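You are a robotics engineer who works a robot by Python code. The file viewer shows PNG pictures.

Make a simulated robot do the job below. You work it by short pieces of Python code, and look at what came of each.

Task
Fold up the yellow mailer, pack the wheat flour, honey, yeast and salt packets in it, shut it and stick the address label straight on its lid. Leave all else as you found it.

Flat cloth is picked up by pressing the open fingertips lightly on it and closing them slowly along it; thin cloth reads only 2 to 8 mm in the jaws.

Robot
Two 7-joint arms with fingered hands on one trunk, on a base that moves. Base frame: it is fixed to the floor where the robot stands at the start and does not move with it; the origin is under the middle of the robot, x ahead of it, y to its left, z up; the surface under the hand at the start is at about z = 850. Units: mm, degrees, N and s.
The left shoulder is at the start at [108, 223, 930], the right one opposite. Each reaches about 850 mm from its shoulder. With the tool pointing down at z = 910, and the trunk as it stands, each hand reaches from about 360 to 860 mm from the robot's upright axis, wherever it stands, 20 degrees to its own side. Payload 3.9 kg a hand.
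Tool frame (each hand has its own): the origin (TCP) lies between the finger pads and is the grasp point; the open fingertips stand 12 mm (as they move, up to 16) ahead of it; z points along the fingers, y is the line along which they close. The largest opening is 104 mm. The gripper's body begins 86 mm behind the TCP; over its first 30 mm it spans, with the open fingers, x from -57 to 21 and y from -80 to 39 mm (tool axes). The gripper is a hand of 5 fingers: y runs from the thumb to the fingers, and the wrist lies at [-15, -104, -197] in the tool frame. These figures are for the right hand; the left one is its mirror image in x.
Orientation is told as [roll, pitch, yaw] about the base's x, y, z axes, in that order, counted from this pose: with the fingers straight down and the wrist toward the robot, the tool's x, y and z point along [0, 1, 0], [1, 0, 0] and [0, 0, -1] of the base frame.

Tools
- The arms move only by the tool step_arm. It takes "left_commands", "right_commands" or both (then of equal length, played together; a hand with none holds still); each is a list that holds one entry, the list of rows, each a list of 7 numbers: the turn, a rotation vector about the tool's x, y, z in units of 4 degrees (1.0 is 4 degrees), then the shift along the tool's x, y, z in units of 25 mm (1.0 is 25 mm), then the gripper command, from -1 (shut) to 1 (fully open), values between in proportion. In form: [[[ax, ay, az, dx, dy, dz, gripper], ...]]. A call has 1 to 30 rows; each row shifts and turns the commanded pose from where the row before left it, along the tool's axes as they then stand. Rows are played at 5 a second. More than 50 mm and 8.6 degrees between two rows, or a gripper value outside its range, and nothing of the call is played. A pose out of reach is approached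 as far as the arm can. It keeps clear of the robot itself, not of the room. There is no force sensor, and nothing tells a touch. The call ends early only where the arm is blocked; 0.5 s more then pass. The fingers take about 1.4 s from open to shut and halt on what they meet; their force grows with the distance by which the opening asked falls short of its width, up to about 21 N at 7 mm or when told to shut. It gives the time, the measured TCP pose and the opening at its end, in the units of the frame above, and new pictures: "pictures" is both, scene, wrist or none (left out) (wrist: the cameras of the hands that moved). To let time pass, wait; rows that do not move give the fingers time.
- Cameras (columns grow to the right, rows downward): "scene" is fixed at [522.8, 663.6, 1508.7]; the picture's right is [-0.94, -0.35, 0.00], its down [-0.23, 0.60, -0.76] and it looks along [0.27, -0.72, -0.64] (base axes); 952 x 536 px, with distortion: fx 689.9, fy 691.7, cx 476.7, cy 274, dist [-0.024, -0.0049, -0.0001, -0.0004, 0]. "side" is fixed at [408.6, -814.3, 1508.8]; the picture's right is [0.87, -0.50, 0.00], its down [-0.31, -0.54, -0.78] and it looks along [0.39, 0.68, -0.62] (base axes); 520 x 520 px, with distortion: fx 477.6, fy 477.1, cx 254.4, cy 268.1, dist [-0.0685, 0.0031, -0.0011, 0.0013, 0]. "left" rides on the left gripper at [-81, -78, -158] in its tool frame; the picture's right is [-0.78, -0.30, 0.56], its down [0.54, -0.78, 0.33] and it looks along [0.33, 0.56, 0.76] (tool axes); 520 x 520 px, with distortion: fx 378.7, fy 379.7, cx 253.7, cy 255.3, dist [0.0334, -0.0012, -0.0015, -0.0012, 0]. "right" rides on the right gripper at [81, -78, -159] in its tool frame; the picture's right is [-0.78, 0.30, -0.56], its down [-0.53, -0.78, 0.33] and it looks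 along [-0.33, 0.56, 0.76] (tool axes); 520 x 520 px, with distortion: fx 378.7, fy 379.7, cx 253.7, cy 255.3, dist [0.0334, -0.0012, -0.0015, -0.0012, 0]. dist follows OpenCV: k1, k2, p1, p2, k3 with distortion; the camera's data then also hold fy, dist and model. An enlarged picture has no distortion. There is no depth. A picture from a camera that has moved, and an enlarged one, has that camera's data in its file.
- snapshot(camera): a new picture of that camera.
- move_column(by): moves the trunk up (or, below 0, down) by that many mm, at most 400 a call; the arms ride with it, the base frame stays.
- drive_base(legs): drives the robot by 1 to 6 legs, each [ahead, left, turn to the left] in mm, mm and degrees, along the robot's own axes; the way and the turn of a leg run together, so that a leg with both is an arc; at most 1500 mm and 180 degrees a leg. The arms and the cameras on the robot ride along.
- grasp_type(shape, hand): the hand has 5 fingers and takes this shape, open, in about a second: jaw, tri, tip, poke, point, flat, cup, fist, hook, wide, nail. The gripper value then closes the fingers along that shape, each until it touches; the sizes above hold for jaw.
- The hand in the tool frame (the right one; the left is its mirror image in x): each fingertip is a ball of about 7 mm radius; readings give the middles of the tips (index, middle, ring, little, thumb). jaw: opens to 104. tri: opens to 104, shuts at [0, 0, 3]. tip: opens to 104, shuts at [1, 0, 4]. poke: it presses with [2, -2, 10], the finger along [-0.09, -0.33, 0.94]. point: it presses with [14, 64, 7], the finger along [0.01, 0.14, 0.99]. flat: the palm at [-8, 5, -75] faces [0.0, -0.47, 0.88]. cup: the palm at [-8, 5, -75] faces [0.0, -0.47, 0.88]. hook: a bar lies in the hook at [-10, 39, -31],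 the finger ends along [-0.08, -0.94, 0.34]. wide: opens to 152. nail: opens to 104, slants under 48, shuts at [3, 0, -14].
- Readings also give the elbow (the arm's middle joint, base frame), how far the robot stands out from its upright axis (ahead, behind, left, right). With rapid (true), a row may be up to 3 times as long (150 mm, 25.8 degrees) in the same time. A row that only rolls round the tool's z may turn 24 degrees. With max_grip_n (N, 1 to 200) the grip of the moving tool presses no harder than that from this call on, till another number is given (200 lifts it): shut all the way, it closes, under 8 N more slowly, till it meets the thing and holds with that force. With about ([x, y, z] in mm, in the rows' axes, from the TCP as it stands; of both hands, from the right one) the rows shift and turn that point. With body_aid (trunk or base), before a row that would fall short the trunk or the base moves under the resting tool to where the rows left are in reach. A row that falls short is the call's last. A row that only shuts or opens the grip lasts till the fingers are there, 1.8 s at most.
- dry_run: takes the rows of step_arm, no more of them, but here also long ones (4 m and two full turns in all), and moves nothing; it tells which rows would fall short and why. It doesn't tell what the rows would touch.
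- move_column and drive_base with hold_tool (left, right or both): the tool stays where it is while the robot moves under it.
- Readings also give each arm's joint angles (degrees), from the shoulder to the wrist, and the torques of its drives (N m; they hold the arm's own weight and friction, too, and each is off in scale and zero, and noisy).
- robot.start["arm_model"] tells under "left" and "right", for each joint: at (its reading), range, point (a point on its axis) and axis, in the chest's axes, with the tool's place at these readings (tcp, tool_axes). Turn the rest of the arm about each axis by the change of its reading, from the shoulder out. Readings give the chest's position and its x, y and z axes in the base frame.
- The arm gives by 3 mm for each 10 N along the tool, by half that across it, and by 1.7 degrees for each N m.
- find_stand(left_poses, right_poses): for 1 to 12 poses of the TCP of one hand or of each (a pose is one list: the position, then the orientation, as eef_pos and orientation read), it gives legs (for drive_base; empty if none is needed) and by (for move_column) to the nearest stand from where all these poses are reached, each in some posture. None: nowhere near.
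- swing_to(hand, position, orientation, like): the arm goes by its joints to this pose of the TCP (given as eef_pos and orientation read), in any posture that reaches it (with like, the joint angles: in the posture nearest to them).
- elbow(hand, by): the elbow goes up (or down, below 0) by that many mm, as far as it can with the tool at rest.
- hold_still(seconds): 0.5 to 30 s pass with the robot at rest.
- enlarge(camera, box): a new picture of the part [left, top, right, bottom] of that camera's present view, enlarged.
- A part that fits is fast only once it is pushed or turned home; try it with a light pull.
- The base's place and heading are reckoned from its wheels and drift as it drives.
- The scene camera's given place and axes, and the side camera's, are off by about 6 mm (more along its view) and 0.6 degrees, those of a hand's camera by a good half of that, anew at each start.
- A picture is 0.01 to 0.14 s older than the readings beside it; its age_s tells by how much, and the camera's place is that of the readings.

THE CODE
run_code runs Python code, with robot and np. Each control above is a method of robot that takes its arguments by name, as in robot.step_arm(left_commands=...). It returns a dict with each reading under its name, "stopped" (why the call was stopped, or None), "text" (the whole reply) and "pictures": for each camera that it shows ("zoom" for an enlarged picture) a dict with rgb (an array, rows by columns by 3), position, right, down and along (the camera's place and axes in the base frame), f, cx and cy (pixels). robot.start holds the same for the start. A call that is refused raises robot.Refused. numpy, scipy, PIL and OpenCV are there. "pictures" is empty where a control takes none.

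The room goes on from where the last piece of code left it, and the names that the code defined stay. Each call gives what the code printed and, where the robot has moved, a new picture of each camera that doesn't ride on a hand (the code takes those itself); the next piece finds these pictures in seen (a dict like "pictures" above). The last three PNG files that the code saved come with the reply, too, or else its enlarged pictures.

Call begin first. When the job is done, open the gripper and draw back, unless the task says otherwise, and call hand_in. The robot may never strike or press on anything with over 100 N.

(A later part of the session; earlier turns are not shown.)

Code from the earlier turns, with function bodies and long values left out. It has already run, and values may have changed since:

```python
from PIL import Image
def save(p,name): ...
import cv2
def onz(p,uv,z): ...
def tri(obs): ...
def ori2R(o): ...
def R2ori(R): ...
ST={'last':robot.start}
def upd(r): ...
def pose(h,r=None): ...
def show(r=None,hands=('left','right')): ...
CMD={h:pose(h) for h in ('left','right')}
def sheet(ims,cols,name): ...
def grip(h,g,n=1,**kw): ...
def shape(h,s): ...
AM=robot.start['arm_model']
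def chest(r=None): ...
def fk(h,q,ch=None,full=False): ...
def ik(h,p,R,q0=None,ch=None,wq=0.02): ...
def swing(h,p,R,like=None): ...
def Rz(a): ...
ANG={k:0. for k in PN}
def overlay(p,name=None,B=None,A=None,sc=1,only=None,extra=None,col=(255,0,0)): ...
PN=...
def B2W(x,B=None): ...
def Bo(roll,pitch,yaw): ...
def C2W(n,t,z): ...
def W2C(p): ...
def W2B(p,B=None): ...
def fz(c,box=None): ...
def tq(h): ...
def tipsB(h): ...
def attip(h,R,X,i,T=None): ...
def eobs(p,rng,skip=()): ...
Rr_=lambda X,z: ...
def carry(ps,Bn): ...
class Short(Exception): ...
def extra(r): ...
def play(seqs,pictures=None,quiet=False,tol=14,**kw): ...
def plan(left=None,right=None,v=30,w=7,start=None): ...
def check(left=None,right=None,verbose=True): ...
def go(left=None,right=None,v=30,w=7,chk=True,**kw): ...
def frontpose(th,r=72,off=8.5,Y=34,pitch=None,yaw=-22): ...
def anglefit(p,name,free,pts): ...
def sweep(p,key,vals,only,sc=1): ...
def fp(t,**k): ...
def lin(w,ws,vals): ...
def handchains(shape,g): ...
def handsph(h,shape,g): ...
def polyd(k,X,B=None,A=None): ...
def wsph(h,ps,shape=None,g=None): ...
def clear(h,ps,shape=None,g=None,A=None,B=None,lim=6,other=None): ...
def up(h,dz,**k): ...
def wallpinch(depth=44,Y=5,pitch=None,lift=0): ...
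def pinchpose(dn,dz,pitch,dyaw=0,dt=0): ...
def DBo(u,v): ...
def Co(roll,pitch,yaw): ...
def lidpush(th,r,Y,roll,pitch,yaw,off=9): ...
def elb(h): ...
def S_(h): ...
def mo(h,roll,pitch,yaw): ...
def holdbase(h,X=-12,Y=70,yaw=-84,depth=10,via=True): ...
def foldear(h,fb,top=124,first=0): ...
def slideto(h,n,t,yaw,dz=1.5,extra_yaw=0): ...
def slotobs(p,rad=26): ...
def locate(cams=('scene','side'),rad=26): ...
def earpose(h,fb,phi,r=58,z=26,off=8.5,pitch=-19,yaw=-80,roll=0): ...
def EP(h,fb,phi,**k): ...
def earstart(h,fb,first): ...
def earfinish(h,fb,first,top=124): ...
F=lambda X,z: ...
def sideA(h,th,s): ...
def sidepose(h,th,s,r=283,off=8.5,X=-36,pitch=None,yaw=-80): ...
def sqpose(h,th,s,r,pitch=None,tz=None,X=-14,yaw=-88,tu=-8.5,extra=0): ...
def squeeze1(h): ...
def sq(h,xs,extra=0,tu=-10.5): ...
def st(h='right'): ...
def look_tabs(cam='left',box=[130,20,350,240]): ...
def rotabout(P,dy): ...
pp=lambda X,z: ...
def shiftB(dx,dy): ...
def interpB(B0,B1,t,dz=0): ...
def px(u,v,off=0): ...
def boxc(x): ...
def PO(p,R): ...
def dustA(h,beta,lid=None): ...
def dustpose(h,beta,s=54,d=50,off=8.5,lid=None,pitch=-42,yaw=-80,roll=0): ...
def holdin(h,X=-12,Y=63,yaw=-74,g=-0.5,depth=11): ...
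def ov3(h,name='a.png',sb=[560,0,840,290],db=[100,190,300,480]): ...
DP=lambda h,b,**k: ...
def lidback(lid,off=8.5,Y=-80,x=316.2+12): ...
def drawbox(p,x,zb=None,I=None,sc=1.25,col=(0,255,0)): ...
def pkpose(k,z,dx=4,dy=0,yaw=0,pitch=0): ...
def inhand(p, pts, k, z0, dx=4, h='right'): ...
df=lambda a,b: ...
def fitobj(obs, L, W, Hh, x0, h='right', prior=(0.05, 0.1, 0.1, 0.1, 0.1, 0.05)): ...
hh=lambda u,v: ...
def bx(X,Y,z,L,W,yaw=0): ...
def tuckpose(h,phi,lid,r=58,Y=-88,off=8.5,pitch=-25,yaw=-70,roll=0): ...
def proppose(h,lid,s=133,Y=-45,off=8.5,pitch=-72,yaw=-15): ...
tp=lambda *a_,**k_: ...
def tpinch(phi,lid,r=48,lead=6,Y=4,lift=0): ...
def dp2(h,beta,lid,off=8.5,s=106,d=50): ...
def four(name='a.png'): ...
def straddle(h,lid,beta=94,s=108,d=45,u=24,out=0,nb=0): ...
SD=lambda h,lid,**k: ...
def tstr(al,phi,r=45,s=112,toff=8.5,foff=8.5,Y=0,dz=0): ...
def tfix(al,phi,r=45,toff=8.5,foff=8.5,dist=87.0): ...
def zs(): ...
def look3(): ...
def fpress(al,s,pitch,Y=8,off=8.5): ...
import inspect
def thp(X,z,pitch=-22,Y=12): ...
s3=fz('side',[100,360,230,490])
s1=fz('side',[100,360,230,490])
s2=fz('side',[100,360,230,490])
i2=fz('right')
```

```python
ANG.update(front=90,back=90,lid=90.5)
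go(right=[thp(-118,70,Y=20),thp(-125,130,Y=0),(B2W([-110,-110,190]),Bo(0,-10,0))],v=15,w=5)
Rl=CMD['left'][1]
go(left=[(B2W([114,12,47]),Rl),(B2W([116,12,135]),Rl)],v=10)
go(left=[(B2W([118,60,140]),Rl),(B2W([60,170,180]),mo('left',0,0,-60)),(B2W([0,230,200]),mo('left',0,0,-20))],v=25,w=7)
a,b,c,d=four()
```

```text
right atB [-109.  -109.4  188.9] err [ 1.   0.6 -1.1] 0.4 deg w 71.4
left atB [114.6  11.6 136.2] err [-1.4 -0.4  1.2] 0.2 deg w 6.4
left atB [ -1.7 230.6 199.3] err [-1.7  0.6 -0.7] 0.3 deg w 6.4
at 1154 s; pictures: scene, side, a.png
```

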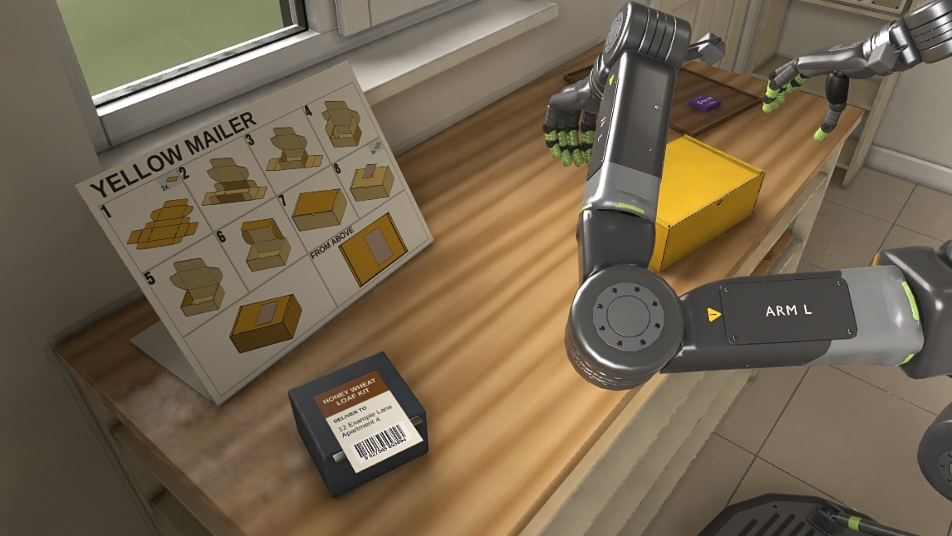

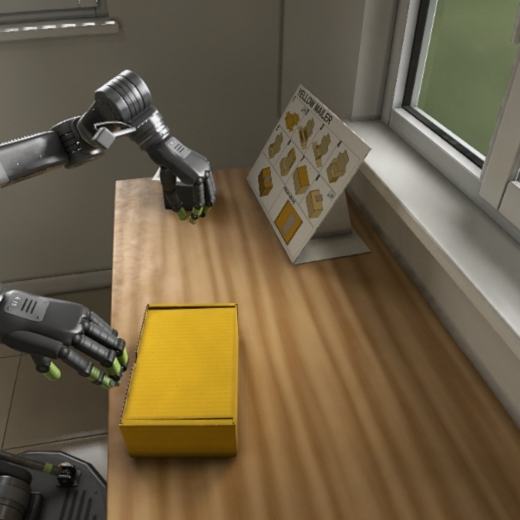

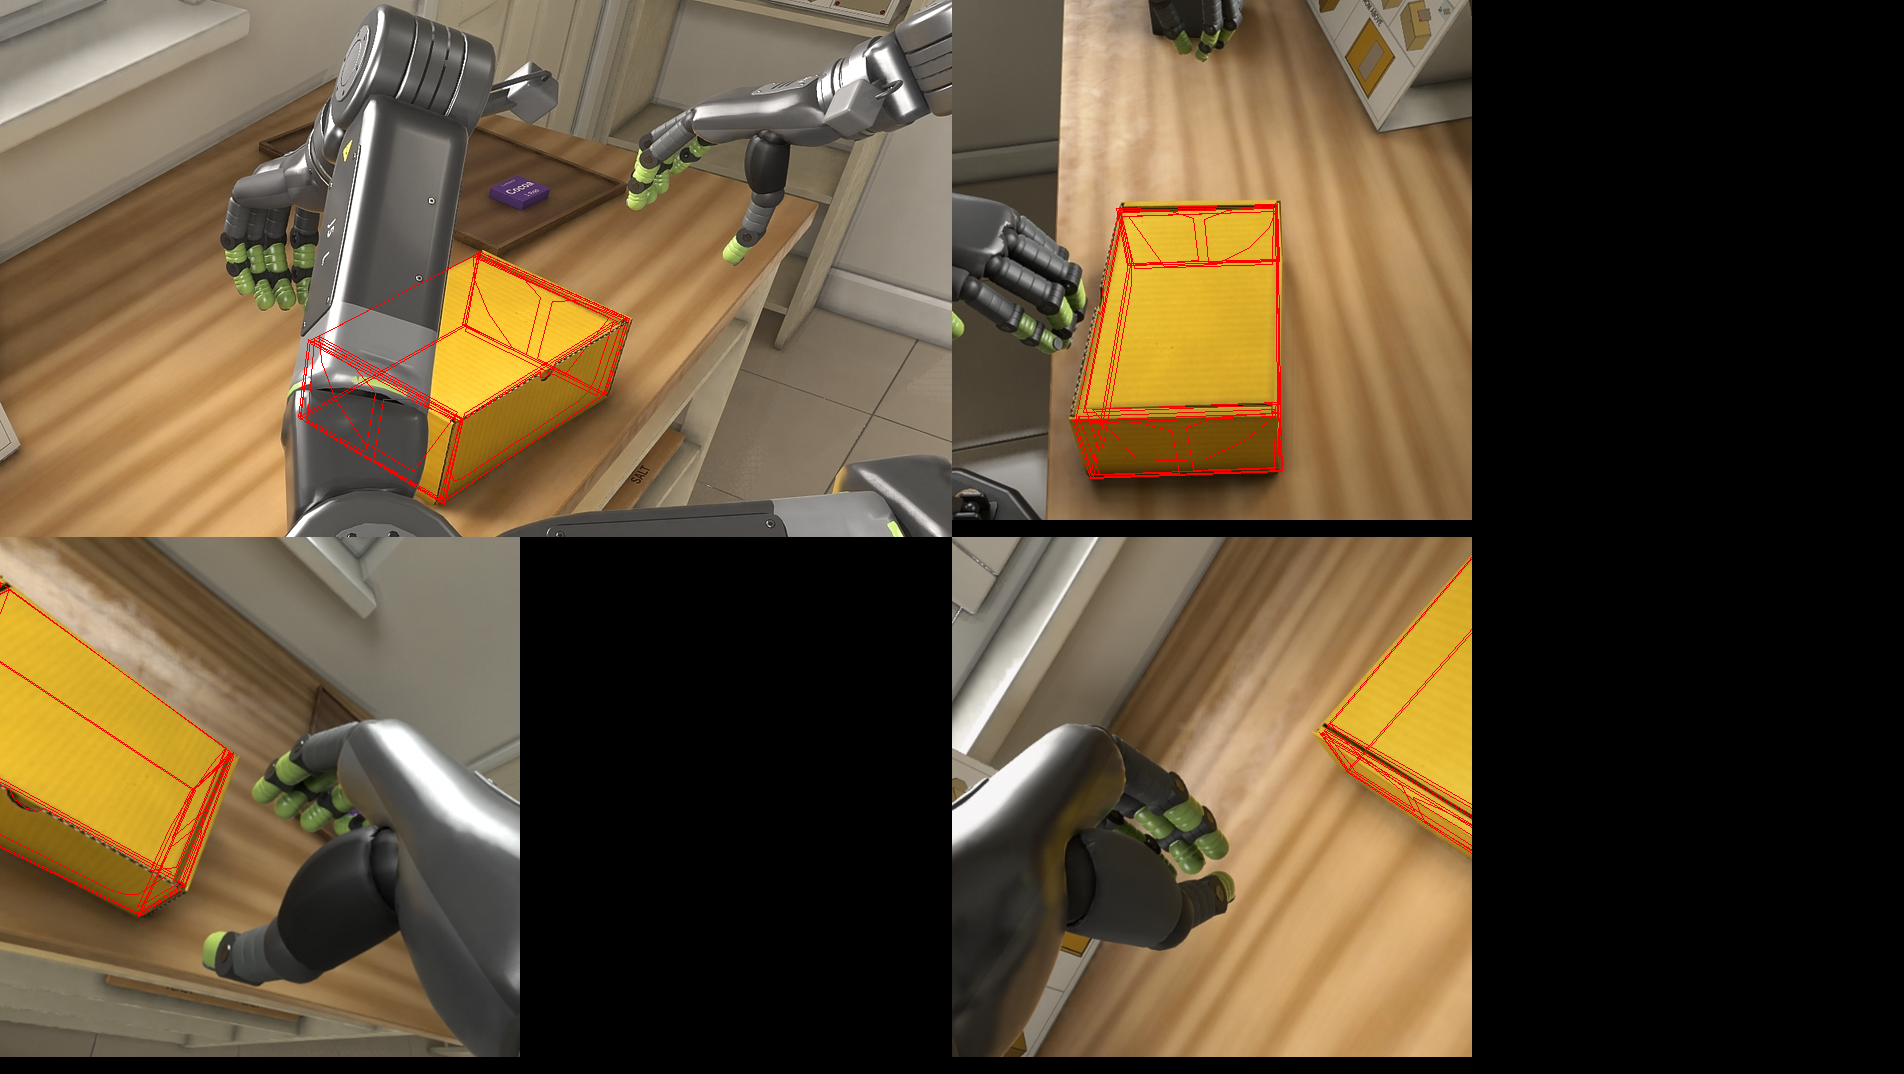

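```python
s2=fz('side',[100,360,230,490]); l1=fz('scene',[270,340,450,500]); l2=fz('side',[145,150,225,230]); c1=fz('scene',[215,150,435,370])
sheet([Image.fromarray(x['rgb']) for x in (l1,s2,c1,l2)],2,'a.png')
print(l1['rgb'].shape,c1['rgb'].shape)
```

```text
(537, 952, 3) (537, 952, 3)
at 1154 s; pictures: a.png
```

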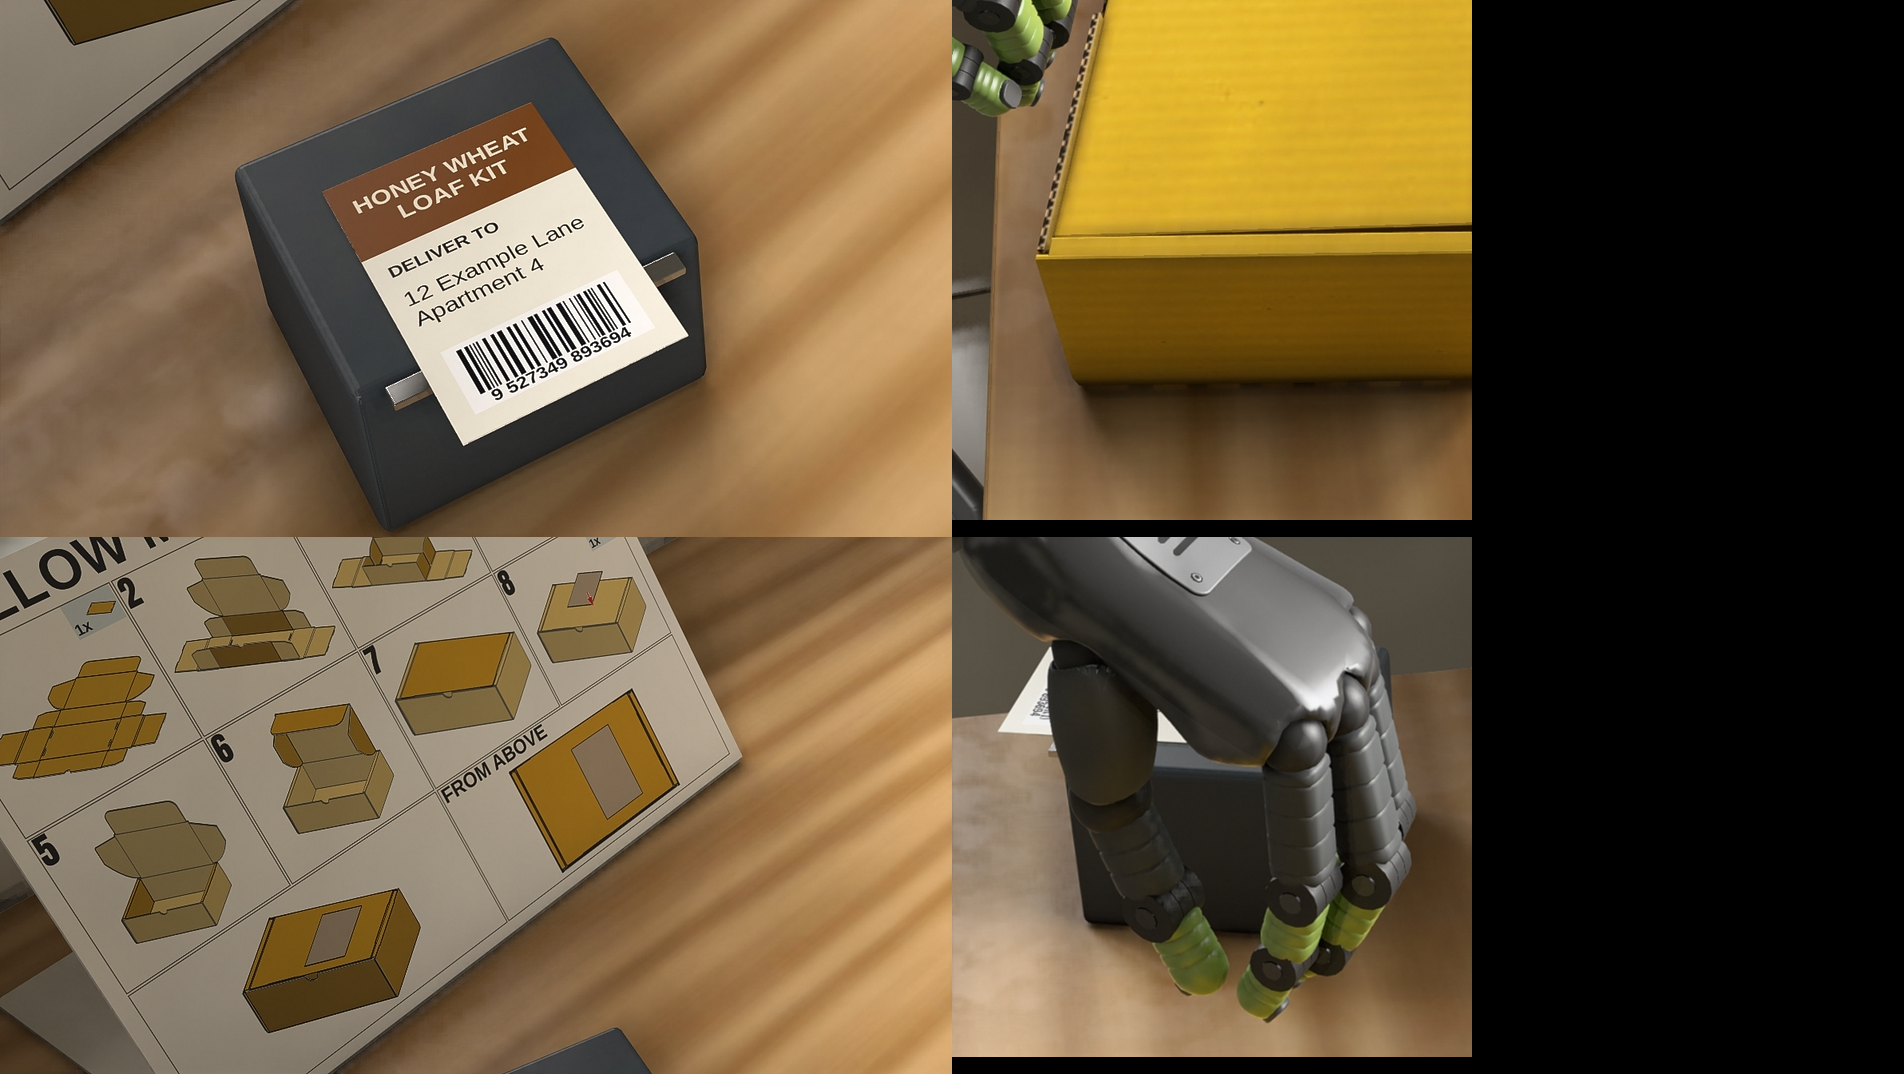

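```python
c2=fz('scene',[325,205,425,295]); save(c2,'c.png')
print(W2C(pose('left')[0]))
go(left=(B2W([-110,200,230]),mo('left',0,0,0)),v=25)
l2=fz('side',[145,150,225,230]); 
Image.fromarray(l2['rgb']).resize((1040,1040),Image.BICUBIC).save('b.png')
Image.fromarray(l1['rgb']).resize((1904,1074),Image.BICUBIC).save('a.png')
```

```text
[ 676.4   80.7 1052.6]
left atB [-110.1  201.1  230.3] err [-0.1  1.1  0.3] 0.5 deg w 6.4
at 1156 s; pictures: scene, side, c.png, b.png, a.png
```

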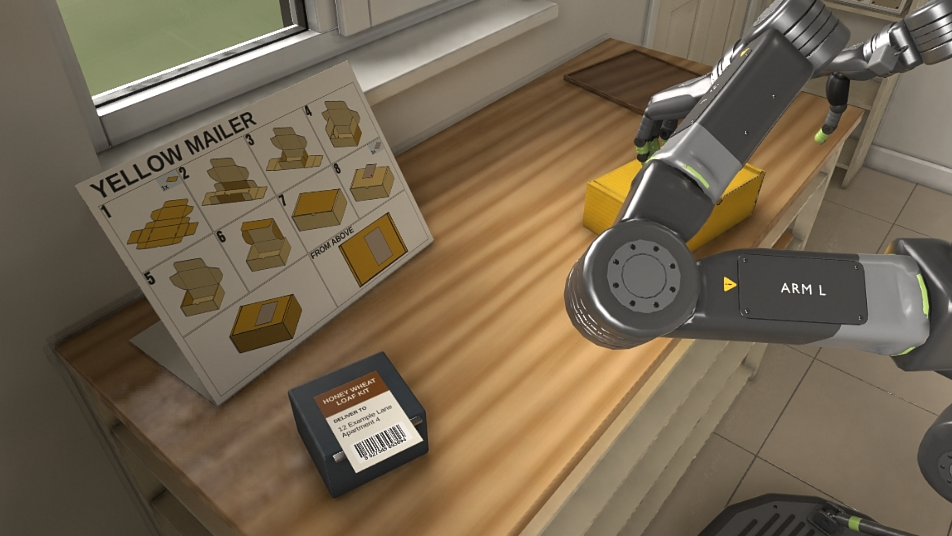

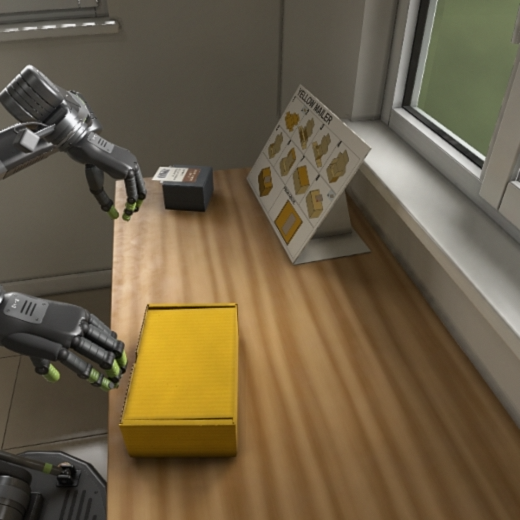

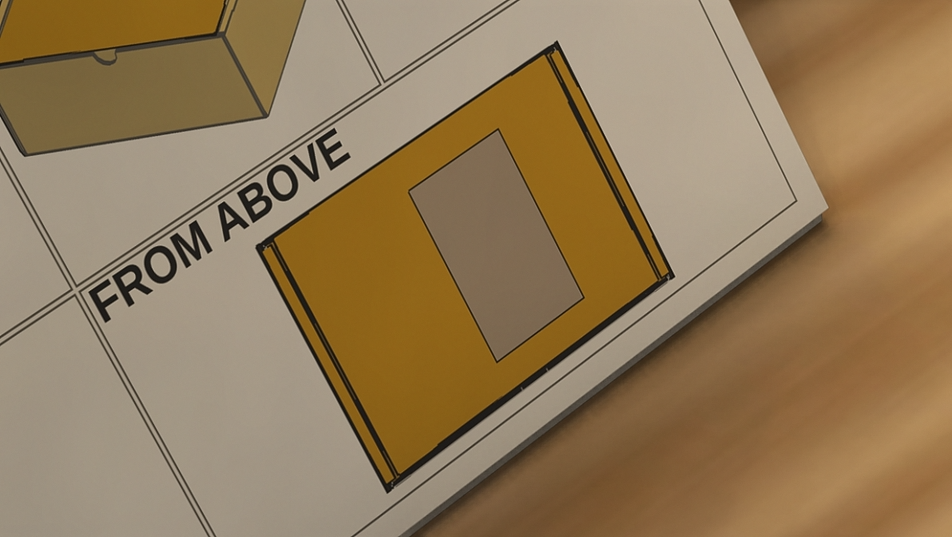

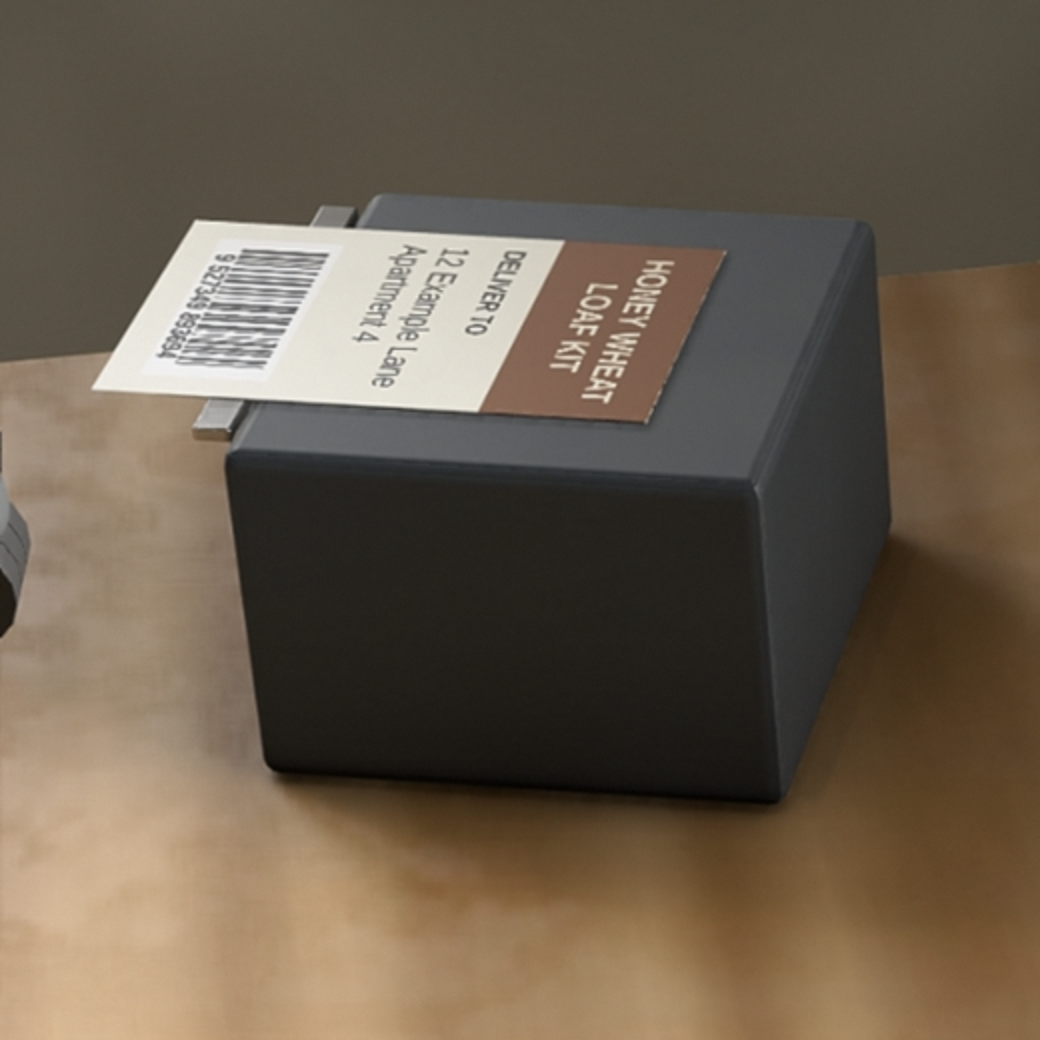

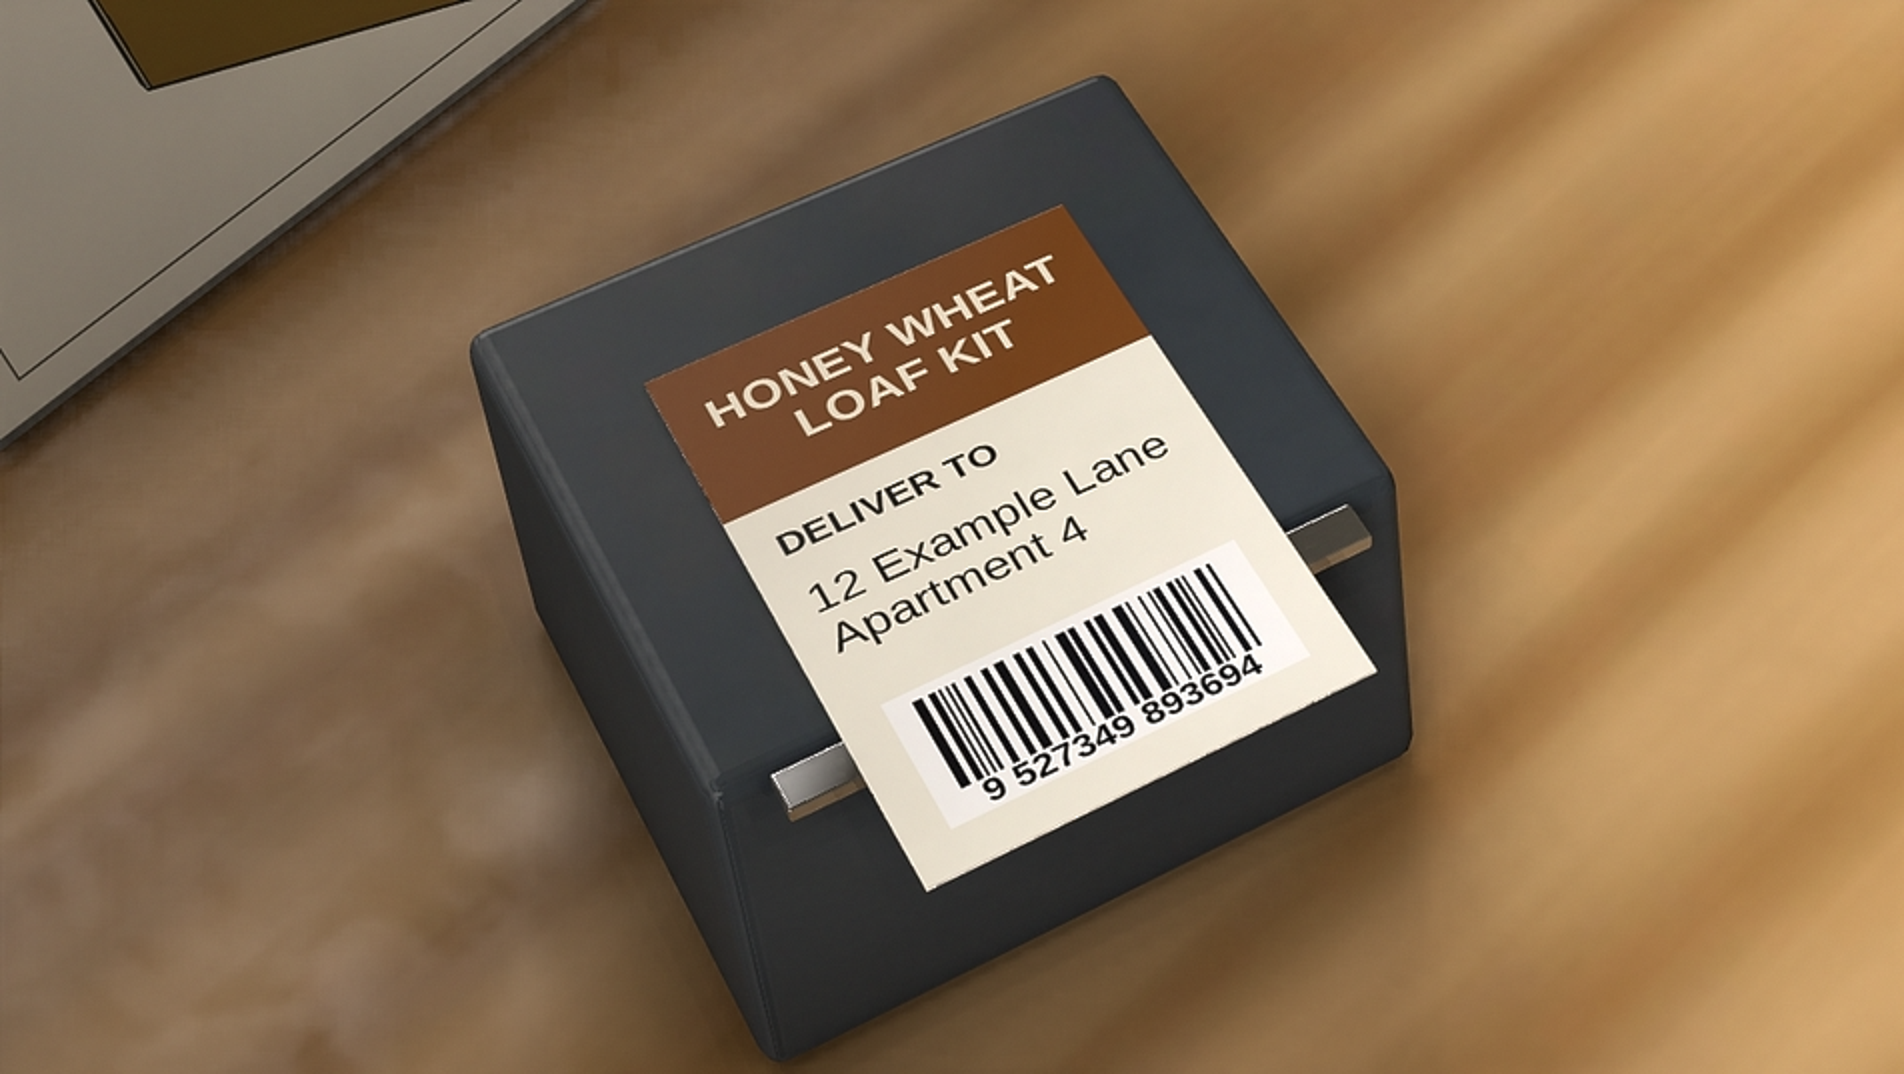

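```python
def h2(u,v): return ((u+.5)/2-.5,(v+.5)/2-.5)
sc_={'farL':(644,383),'farR':(1062,204),'nearR':(1377,671),'nearL':(928,891),'hdL':(724,523),'hdR':(1150,334),'barR':(1371,537),'barL':(788,811)}
sd_={'farL':(727,250),'farR':(648,423),'nearR':(92,388),'nearL':(195,220),'hdL':(563,240),'hdR':(480,412),'barR':(192,429),'barL':(320,206)}
LAB={}
for k in sc_:
    X,res=tri([(l1,h2(*sc_[k])),(l2,h2(*sd_[k]))]); LAB[k]=X; print(k,X.round(1),W2C(X).round(1),res.round(1))
for a_,b_ in [('farL','farR'),('nearL','nearR'),('nearL','farL'),('nearR','farR'),('barL','barR')]:
    d_=LAB[b_]-LAB[a_]; print(a_,b_,np.linalg.norm(d_).round(1),np.degrees(np.arctan2(d_[1],d_[0])).round(1),np.degrees(np.arcsin(d_[2]/np.linalg.norm(d_))).round(1))
for nm,s,d_ in [('topNR',(1393,478),(228,456)),('topFR',(1105,76),(757,486)),('topFL',(474,338),(868,224)),('botNR',(1410,745),(268,768))]:
    X,res=tri([(l1,h2(*s)),(l2,h2(*d_))]); print(nm,X.round(1),W2C(X).round(1),res.round(1))
Hc=cv2.getPerspectiveTransform(np.float32([[257,246],[557,41],[674,277],[388,492]]),np.float32([[81.5,124],[81.5,-124],[-81.5,-124],[-81.5,124]]))
q=cv2.perspectiveTransform(np.float32([[[408,191],[498,129],[584,297],[498,362]]]),Hc)[0]; print(q,q.mean(0))
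```

```text
farL [869.2 267.5 925.5] [747.7 517.8 925.5] [0. 0.]
farR [823.7 206.8 925.3] [722.6 446.2 925.3] [0. 0.]
nearR [732.6 275.7 925.5] [614.9 484.3 925.5] [0.3 0.3]
nearL [778.  336.3 925.4] [639.9 555.8 925.4] [0.2 0.2]
hdL [841.4 288.2 925.9] [714.9 529.1 925.9] [0.2 0.2]
hdR [796.3 227.4 925.5] [690.3 457.6 925.5] [0.1 0.1]
barR [744.6 251.6 924.4] [633.7 465.  924.4] [0.1 0.1]
barL [804.5 331.3 924.6] [666.6 559.1 924.6] [0.3 0.3]
farL farR 75.9 -126.9 -0.1
nearL nearR 75.8 -126.9 0.1
nearL farL 114.3 -37.0 0.0
nearR farR 114.2 -37.1 -0.1
barL barR 99.7 -126.9 -0.1
topNR [746.9 238.8 923.6] [639.7 453.4 923.6] [0.3 0.3]
topFR [832.3 175.2 923.5] [740.3 418.7 923.5] [0.4 0.4]
topFL [902.1 268.  923.1] [778.9 528.2 923.1] [0.1 0.1]
botNR [746.8 239.  852. ] [639.6 453.6 852. ] [0. 0.]
[[ 57.9  18.1]
 [ 57.7 -57.5]
 [-57.5 -58.2]
 [-58.1  17. ]] [  0.  -20.1]
at 1156 s; pictures: none, as the robot has not moved
```

```python
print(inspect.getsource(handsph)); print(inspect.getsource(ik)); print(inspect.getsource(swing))
LN=(LAB['nearL']+LAB['nearR'])/2; LYAW=-37.0
def L2W(p): return LN+Rz(LYAW)@np.array(p,float)
def W2L(P): return (np.asarray(P)-LN)@Rz(LYAW)
for g in (-1,-0.7,-0.4):
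    S,N=handsph('left','tri',g)
    print(g); print({n:S[N==n][-1].round(0).tolist() for n in sorted(set(N))})
def lpin(s,tilt,dz=0,Y=0):
    R=Rz(LYAW)@ori2R([0,-(90-tilt),0]); return L2W([s,Y,dz])-R@np.array([0,0,3.]),R
for tilt in (5,10,15,20):
    ps=lpin(14,tilt); X,r,N=wsph('left',ps,'tri',-0.45)
    print(tilt,clear('left',ps,'tri',-0.45,lim=25), ik('left',*ps,ST['last']['left_joints'] if 'left_joints' in ST['last'] else None))
print([k for k in ST['last'] if k.startswith('left')])
```

```text
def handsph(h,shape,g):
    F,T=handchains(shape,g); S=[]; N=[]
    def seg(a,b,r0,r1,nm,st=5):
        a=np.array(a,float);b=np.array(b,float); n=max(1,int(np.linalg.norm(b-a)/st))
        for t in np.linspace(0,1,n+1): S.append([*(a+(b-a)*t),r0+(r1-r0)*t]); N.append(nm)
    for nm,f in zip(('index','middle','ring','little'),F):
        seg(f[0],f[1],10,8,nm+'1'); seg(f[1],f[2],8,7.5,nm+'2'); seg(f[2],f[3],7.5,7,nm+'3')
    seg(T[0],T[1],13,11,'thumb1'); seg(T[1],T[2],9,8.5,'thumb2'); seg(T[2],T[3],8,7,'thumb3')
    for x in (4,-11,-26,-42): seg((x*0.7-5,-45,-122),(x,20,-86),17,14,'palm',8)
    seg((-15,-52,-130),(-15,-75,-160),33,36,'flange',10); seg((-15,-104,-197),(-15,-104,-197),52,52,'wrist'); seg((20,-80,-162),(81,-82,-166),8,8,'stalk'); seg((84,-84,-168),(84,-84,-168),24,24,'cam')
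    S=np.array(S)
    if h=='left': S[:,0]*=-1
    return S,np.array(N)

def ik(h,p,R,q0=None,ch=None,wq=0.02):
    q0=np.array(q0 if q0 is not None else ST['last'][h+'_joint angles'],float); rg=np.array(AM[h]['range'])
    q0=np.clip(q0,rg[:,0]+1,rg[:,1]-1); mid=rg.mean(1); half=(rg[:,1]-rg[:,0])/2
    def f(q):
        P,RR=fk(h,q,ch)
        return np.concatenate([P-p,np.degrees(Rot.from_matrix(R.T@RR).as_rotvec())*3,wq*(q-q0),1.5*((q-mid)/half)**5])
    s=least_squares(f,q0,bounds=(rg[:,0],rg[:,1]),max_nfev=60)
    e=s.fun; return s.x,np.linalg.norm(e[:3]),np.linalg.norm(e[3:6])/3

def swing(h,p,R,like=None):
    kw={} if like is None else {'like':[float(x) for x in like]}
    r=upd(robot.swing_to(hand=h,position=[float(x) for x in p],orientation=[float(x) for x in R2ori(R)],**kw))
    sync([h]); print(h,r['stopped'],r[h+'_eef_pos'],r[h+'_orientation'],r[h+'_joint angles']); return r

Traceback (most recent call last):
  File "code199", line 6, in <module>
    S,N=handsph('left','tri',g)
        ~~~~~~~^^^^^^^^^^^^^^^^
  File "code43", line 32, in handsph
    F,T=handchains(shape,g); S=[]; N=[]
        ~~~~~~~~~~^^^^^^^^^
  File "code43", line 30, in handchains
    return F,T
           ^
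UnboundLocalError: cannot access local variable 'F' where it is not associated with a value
at 1156 s; pictures: none, as the robot has not moved
```

```python
shape('left','tri')
for g in (-0.3,-0.6,-1):
    grip('left',g); print(g,ST['last']['left_width'],ST['last']['left_fingertips'])
a=fz('side',[50,90,200,240]); b=fz('left'); sheet([Image.fromarray(a['rgb']),Image.fromarray(b['rgb'])],2,'a.png')
```

```text
-0.3 35.8 [[-7.7, 25.0, 3.9], [9.1, 25.0, 4.5], [24.8, -7.1, -55.2], [35.8, -7.6, -62.3], [-0.3, -25.4, 3.2]]
-0.6 18.9 [[-8.2, 16.8, 4.0], [8.9, 17.0, 4.2], [25.6, -6.5, -56.2], [35.8, -7.6, -62.3], [0.3, -18.3, 3.4]]
-1 0.0 [[-9.4, 3.1, 4.8], [8.8, 2.4, 4.5], [25.6, -6.5, -56.2], [36.9, -8.2, -62.1], [0.2, -6.2, 2.6]]
at 1161 s; pictures: scene, side, a.png
```

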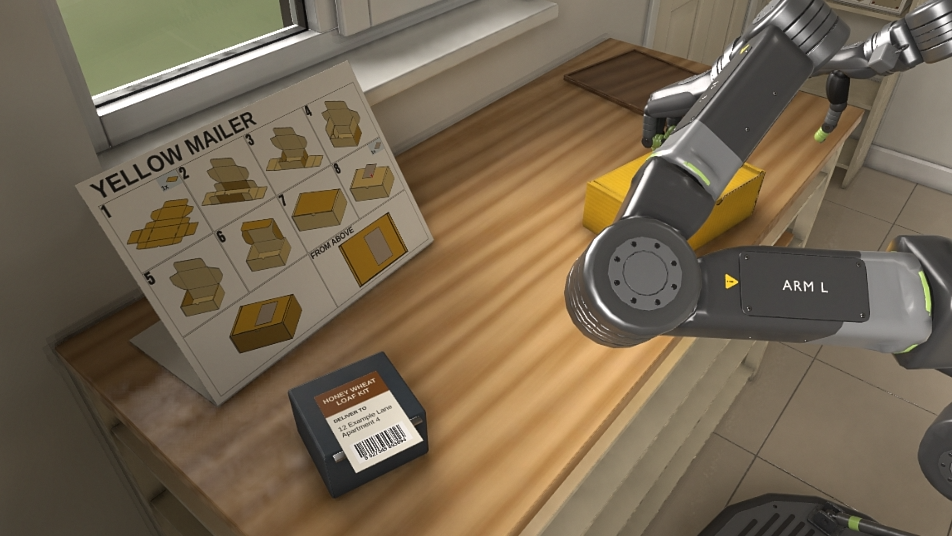

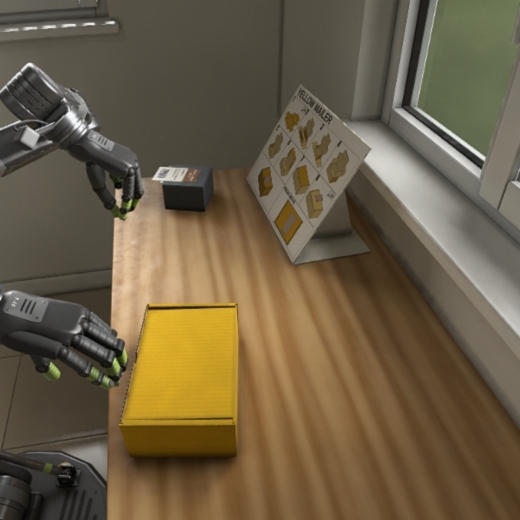

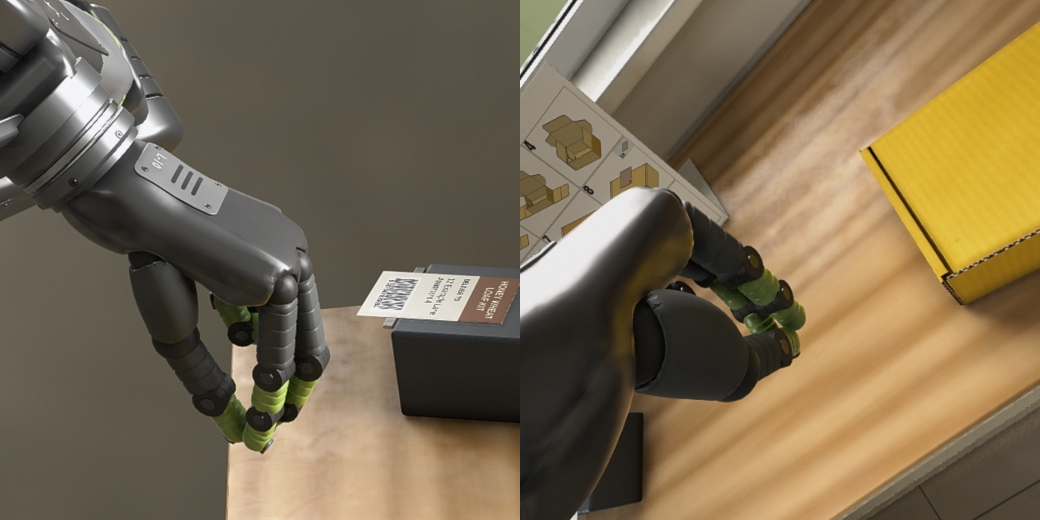

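```python
_hc0=handchains
def handchains(shape,g):
    if shape!='tri': return _hc0(shape,g)
    F,T=_hc0('jaw',g); F2,_=_hc0('tip',g)
    F=[[np.array(p,float)+[2.3*(k>0),0,0] for k,p in enumerate(F[i])] for i in (0,1)]+F2[2:]
    return F,T
def lpin(s,tilt,dz=0,Y=0):
    R=Rz(LYAW)@ori2R([0,-(90-tilt),0]); return L2W([s,Y,dz])-R@np.array([0,0,3.7]),R
for tilt in (0,5,10,15,20):
    ps=lpin(14,tilt)
    q,e1,e2=ik('left',*ps)
    print(tilt,clear('left',ps,'tri',-0.5,lim=25), q.round(0),round(e1,1),round(e2,1))
print(AM['left']['range'])
def lidpin(X,z,tilt,Y=-17,dyaw=0):
    R=Bo(0,-(90-tilt),dyaw); return B2W([X,Y,z])-R@np.array([0,0,3.7]),R
for tilt,z in [(10,100),(12,104),(15,109),(18,114),(22,120)]:
    ps=lidpin(-40,z,tilt); q,e1,e2=ik('left',*ps)
    print(tilt,z,clear('left',ps,'tri',-1,lim=12),clear('left',ps,'tri',-0.8,lim=5), q.round(0),round(e1,1),round(e2,1))
print(robot.find_stand(left_poses=[[*map(float,ps[0]),*map(float,R2ori(ps[1]))] for ps in (lpin(14,10),lpin(-40,10),lpin(-20,15,80))])['text'][:400])
```

```text
0 ['flange-table -27', 'palm-table 13', 'stalk-table 17', 'wrist-table -6'] [  91.   92. -147.   84.  -86.  -94.  172.] 31.6 23.5
5 ['flange-table -14', 'palm-table 24', 'stalk-table 24', 'wrist-table 2'] [  95.   96. -147.   86.  -89.  -86.  172.] 28.8 23.0
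10 ['flange-table 1', 'wrist-table 9'] [  82.   98. -133.   89.  -90.  -81.  172.] 27.1 22.5
15 ['flange-table 15', 'wrist-table 18'] [  73.  100. -122.   92.  -90.  -75.  172.] 25.6 22.1
20 [] [  58.   95. -110.   70.   74.   80.   30.] 0.0 0.0
[[-66.0, 170.0], [-23.0, 147.0], [-147.0, 147.0], [2.0, 144.0], [-164.0, 164.0], [-115.0, 115.0], [-172.0, 172.0]]
10 100 ['thumb1-front(out) 5', 'thumb2-front(out) -8', 'thumb3-front(in) 8', 'thumb1-lid(out) 12', 'thumb2-lid(out) -7', 'thumb3-lid(out) -6', 'thumb1-tuck(out) 10', 'thumb2-tuck(out) -6', 'thumb3-tuck(in) 4'] ['thumb2-front(out) -9', 'thumb2-lid(in) -9', 'thumb3-lid(in) -8', 'thumb2-tuck(in) -9', 'thumb3-tuck(in) 2'] [  58.   16. -101.  110.  -67. -102.   90.] 0.0 0.0
12 104 ['thumb1-front(out) 6', 'thumb2-front(out) -2', 'thumb3-front(in) 9', 'thumb2-lid(out) -2', 'thumb3-lid(out) -1', 'thumb1-tuck(out) 12', 'thumb2-tuck(out) -1', 'thumb3-tuck(in) 6'] ['thumb2-front(out) -6', 'thumb2-lid(out) -7', 'thumb3-lid(out) -6', 'thumb2-tuck(out) -5', 'thumb3-tuck(in) 2'] [  59.   16. -100.  112.  -65. -102.   88.] 0.0 0.0
15 109 ['thumb1-front(out) 11', 'thumb2-front(in) 5', 'thumb2-lid(out) 4', 'thumb3-lid(out) 5', 'thumb2-tuck(in) 6', 'thumb3-tuck(in) 10'] ['thumb2-front(out) 1', 'thumb2-lid(out) -0', 'thumb3-lid(out) 0', 'thumb2-tuck(out) 2'] [  59.   16.  -99.  115.  -61. -102.   86.] 0.0 0.0
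18 114 ['thumb2-front(in) 12', 'thumb2-lid(out) 11', 'thumb3-lid(out) 11'] [] [  60.   16.  -97.  117.  -57. -103.   84.] 0.0 0.0
22 120 [] [] [  61.   15.  -95.  120.  -52. -103.   82.] 0.0 0.0
legs: []
by: -100.0
at 1161 s; pictures: scene, side
```

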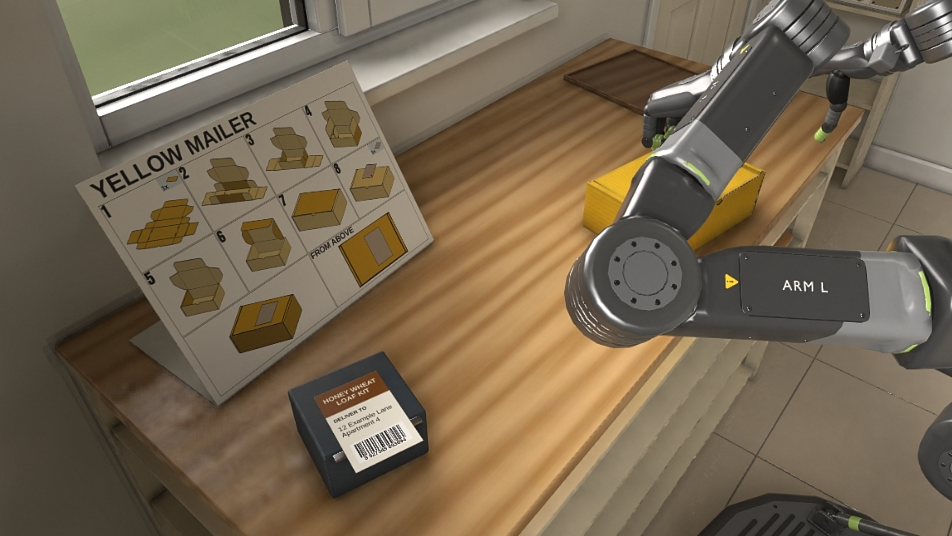

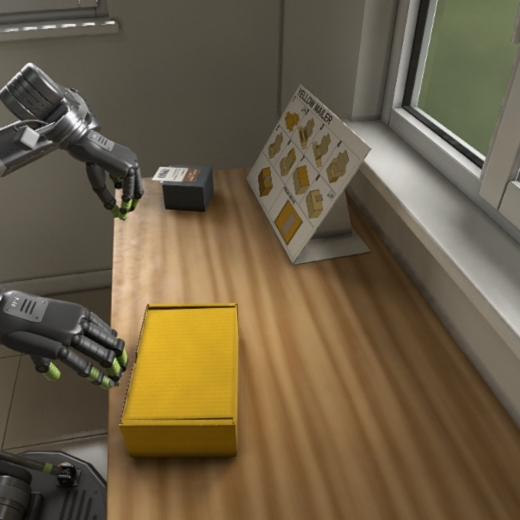

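```python
sd=fz('side'); scn=fz('scene')
for uv in [(5,293),(100,285)]: print('wall foot',W2C(onz(sd,uv,0)).round(0))
for uv in [(116,180),(245,169)]: print('counter end',W2C(onz(sd,uv,850.3)).round(0))
print({k:v for k,v in ST['last'].items() if k not in('pictures','text') and not k.startswith('right')})
```

```text
wall foot [-184. 1281.    0.]
wall foot [ 277. 1244.    0.]
counter end [509. 654. 850.]
counter end [893. 639. 850.]
{'stopped': None, 'time': 1161.2, 'left_eef_pos': [557.2, -103.2, 1083.5], 'left_orientation': [0.2, -0.1, -28.1], 'left_width': 0.0, 'left_shape': 'tri', 'left_fingertips': [[-9.4, 3.1, 4.8], [8.8, 2.4, 4.5], [25.6, -6.5, -56.2], [36.9, -8.2, -62.1], [0.2, -6.2, 2.6]], 'left_joint angles': [97.6, 54.0, -55.3, 131.4, 78.6, -107.4, 70.0], 'left_joint torques': [9.72, 0.32, 6.74, -1.87, -0.6, 0.33, 0.02], 'left_elbow': [557.6, 210.8, 1143.1], "left joints allow a turn about the tool's z of": [220.0, -130.0], 'trunk travel left (down, up)': [-237.0, 155.0], 'robot x, y, heading': [122.0, -95.3, -28.6], 'stands out': [461.0, 399.0, 553.0, 494.0], 'chest position': [116.2, -88.6, 1123.6], 'chest axes': [[0.8743, -0.4778, -0.0852], [0.4795, 0.8775, -0.0004], [0.0749, -0.0405, 0.9964]]}
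at 1161 s; pictures: none, as the robot has not moved
```

```python
def chestat(x,y,hd,dz=0):
    c,C=chest(); b=ST['last']['robot x, y, heading']; Rr=Rz(hd-b[2])
    return np.array([x,y,0])+Rr@(c-np.array([b[0],b[1],0]))+[0,0,dz],Rr@C
def standfor(P,A,B,hd): 
    p=np.asarray(P)-Rz(hd)@np.array([A,B,0.]); return p[0],p[1],hd
q0=[59,16,-99,115,-61,-102,86]
for A,B,dz in [(560,150,0),(620,100,0),(620,200,0),(620,100,-80),(680,100,0)]:
    s=standfor(LN,A,B,-30); ch=chestat(*s,dz); print(A,B,dz,'stand',np.round(s),W2C([s[0],s[1],0]).round(0))
    for ps in (lpin(-50,16),lpin(14,16),lpin(-10,18,100)):
        q,e1,e2=ik('left',*ps,q0,ch); print('   ',q.round(0),round(e1,1),round(e2,1),'elbow',W2C(fk('left',q,ch,True)[2][3]).round(0))
print('lid')
for A,B,dz in [(500,50,0),(540,100,0),(560,80,0),(540,100,-80)]:
    s=standfor(B2W([0,0,0]),A,B,-28); ch=chestat(*s,dz); print(A,B,dz,'stand',np.round(s),W2C([s[0],s[1],0]).round(0))
    q,e1,e2=ik('left',*lidpin(-40,114,18),q0,ch); print('   L',q.round(0),round(e1,1),round(e2,1),'elbow',W2C(fk('left',q,ch,True)[2][3]).round(0))
    for yaw,pit in [(60,0),(80,-10),(45,0)]:
        q,e1,e2=ik('right',B2W([45,-17,95]),Bo(0,pit,yaw),None,ch); print('   R',yaw,pit,q.round(0),round(e1,1),round(e2,1))
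```

```text
560 150 0 stand [195. 456. -30.] [ 48. 494.   0.]
    [ 59.  51. -98. 118. -66. -78. 115.] 0.0 0.0 elbow [351. 907. 988.]
    [ 63.  45. -96. 107. -62. -72. 120.] 0.0 0.0 elbow [373. 879. 990.]
    [ 70.  53. -89. 124. -46. -70. 105.] 0.0 0.0 elbow [ 369.  909. 1031.]
620 100 0 stand [168. 529. -30.] [  0. 556.   0.]
    [ 62.  39. -95. 106. -60. -75. 115.] 0.0 0.0 elbow [337. 910. 976.]
    [ 65.  33. -93.  93. -59. -68. 120.] 0.0 0.0 elbow [354. 877. 980.]
    [ 72.  40. -87. 110. -43. -67. 104.] 0.0 0.0 elbow [ 357.  908. 1020.]
620 200 0 stand [118. 443. -30.] [-21. 458.   0.]
    [ 63.  54. -97. 108. -65. -69. 127.] 0.0 0.0 elbow [ 282.  882. 1009.]
    [ 66.  47. -95.  95. -64. -63. 131.] 0.0 0.0 elbow [ 308.  848. 1004.]
    [ 72.  56. -87. 112. -47. -58. 115.] 0.0 0.0 elbow [ 294.  885. 1044.]
620 100 -80 stand [168. 529. -30.] [  0. 556.   0.]
    [ 68.  42. -90. 116. -50. -73. 105.] 0.0 0.0 elbow [345. 922. 927.]
    [ 71.  37. -88. 102. -49. -65. 110.] 0.0 0.0 elbow [361. 893. 931.]
    [ 79.  41. -81. 115. -30. -66.  95.] 0.0 0.0 elbow [366. 911. 973.]
680 100 0 stand [116. 559. -30.] [-58. 568.   0.]
    [ 65.  35. -94.  94. -59. -68. 120.] 0.0 0.0 elbow [293. 898. 981.]
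    [ 68.  28. -92.  78. -59. -61. 127.] 0.0 0.0 elbow [308. 857. 984.]
    [ 74.  35. -86.  97. -44. -59. 109.] 0.0 0.0 elbow [ 312.  895. 1024.]
lid
500 50 0 stand [  98. -142.  -28.] [ 137. -106.    0.]
   L [ 50.  25. -88. 123. -63. -92.  82.] 0.0 0.0 elbow [441. 193. 907.]
   R 60 0 [ 90.  20. -78.  82.  84. -63.   0.] 0.0 0.0
   R 80 -10 [ 79.  20. -63.  76.  94. -66. -32.] 0.0 0.0
   R 45 0 [ 94.  21. -85.  87.  75. -61.  24.] 0.0 0.0
540 100 0 stand [  40. -167.  -28.] [  88. -148.    0.]
   L [ 56.  35. -89. 123. -57. -88.  92.] 0.0 0.0 elbow [404. 199. 947.]
   R 60 0 [ 90.   8. -76.  63.  84. -63.  -7.] 0.0 0.0
   R 80 -10 [ 82.   7. -62.  57.  93. -66. -39.] 0.0 0.0
   R 45 0 [ 93.   9. -83.  69.  76. -60.  17.] 0.0 0.0
560 80 0 stand [  31. -140.  -28.] [  72. -124.    0.]
   L [ 58.  31. -88. 118. -55. -87.  92.] 0.0 0.0 elbow [398. 200. 946.]
   R 60 0 [ 89.   8. -74.  58.  85. -64. -13.] 0.0 0.0
   R 80 -10 [ 83.   7. -60.  51.  95. -69. -45.] 0.0 0.0
   R 45 0 [ 93.  10. -81.  66.  78. -60.  11.] 0.0 0.0
540 100 -80 stand [  40. -167.  -28.] [  88. -148.    0.]
   L [ 63.  35. -82. 131. -46. -89.  82.] 0.0 0.0 elbow [424. 195. 896.]
   R 60 0 [ 97.   6. -72.  59.  87. -70.  -8.] 0.0 0.0
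   R 80 -10 [ 90.   6. -60.  54.  95. -72. -36.] 0.0 0.0
   R 45 0 [100.   7. -78.  66.  81. -68.  14.] 0.0 0.0
at 1161 s; pictures: none, as the robot has not moved
```

```python
SA=standfor(LN,530,210,-30); print(np.round(SA),W2C([SA[0],SA[1],0]))
b=ST['last']['robot x, y, heading']
def rel2now(P,R,s):
    # pose as it stands to the robot at stand s, carried to the present stand
    b=ST['last']['robot x, y, heading']; Rr=Rz(b[2]-s[2]); return np.array([b[0],b[1],0])+Rr@(np.asarray(P)-[s[0],s[1],0]),Rr@R
pre=rel2now(*lpin(-40,20,120),SA); print(pre[0],W2B(pre[0]),R2ori(pre[1]))
go(left=(*pre,-0.45),v=25,w=7); show()
def legto(s):
    b=ST['last']['robot x, y, heading']; d=Rz(-b[2])@np.array([s[0]-b[0],s[1]-b[1],0]); return [float(d[0]),float(d[1]),float(s[2]-b[2])]
print(legto(SA))
```

```text
[191. 389. -30.] [ 64.7 428.8   0. ]
[ 652.5 -139.3 1046.7] [-10.9 212.5 193.4] [  0.  -70.  -35.6]
DRY: 9 rows; left hand would fall short: row 4, 5, 6, 7, 8, 9 (row 4: joint 4 at its end (1 is at the shoulder); short by 11.0 mm and 8.0 degrees; another posture of the arm reaches the last pose; with body_aid the robot looks for a place from which the rows are in reach)
left fingertips at the last pose, as now bent (base frame): [[650.0, -149.0, 1048.0], [660.0, -134.0, 1047.0], [621.0, -87.0, 1059.0], [623.0, -74.0, 1060.0], [651.0, -139.0, 1040.0]]
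Traceback (most recent call last):
  File "code204", line 7, in <module>
    go(left=(*pre,-0.45),v=25,w=7); show()
    ~~^^^^^^^^^^^^^^^^^^^^^^^^^^^^
  File "code36", line 27, in go
    if chk and not check(left,right): raise Short()
                                      ^^^^^^^^^^^^^
Short
at 1161 s; pictures: scene, side
```

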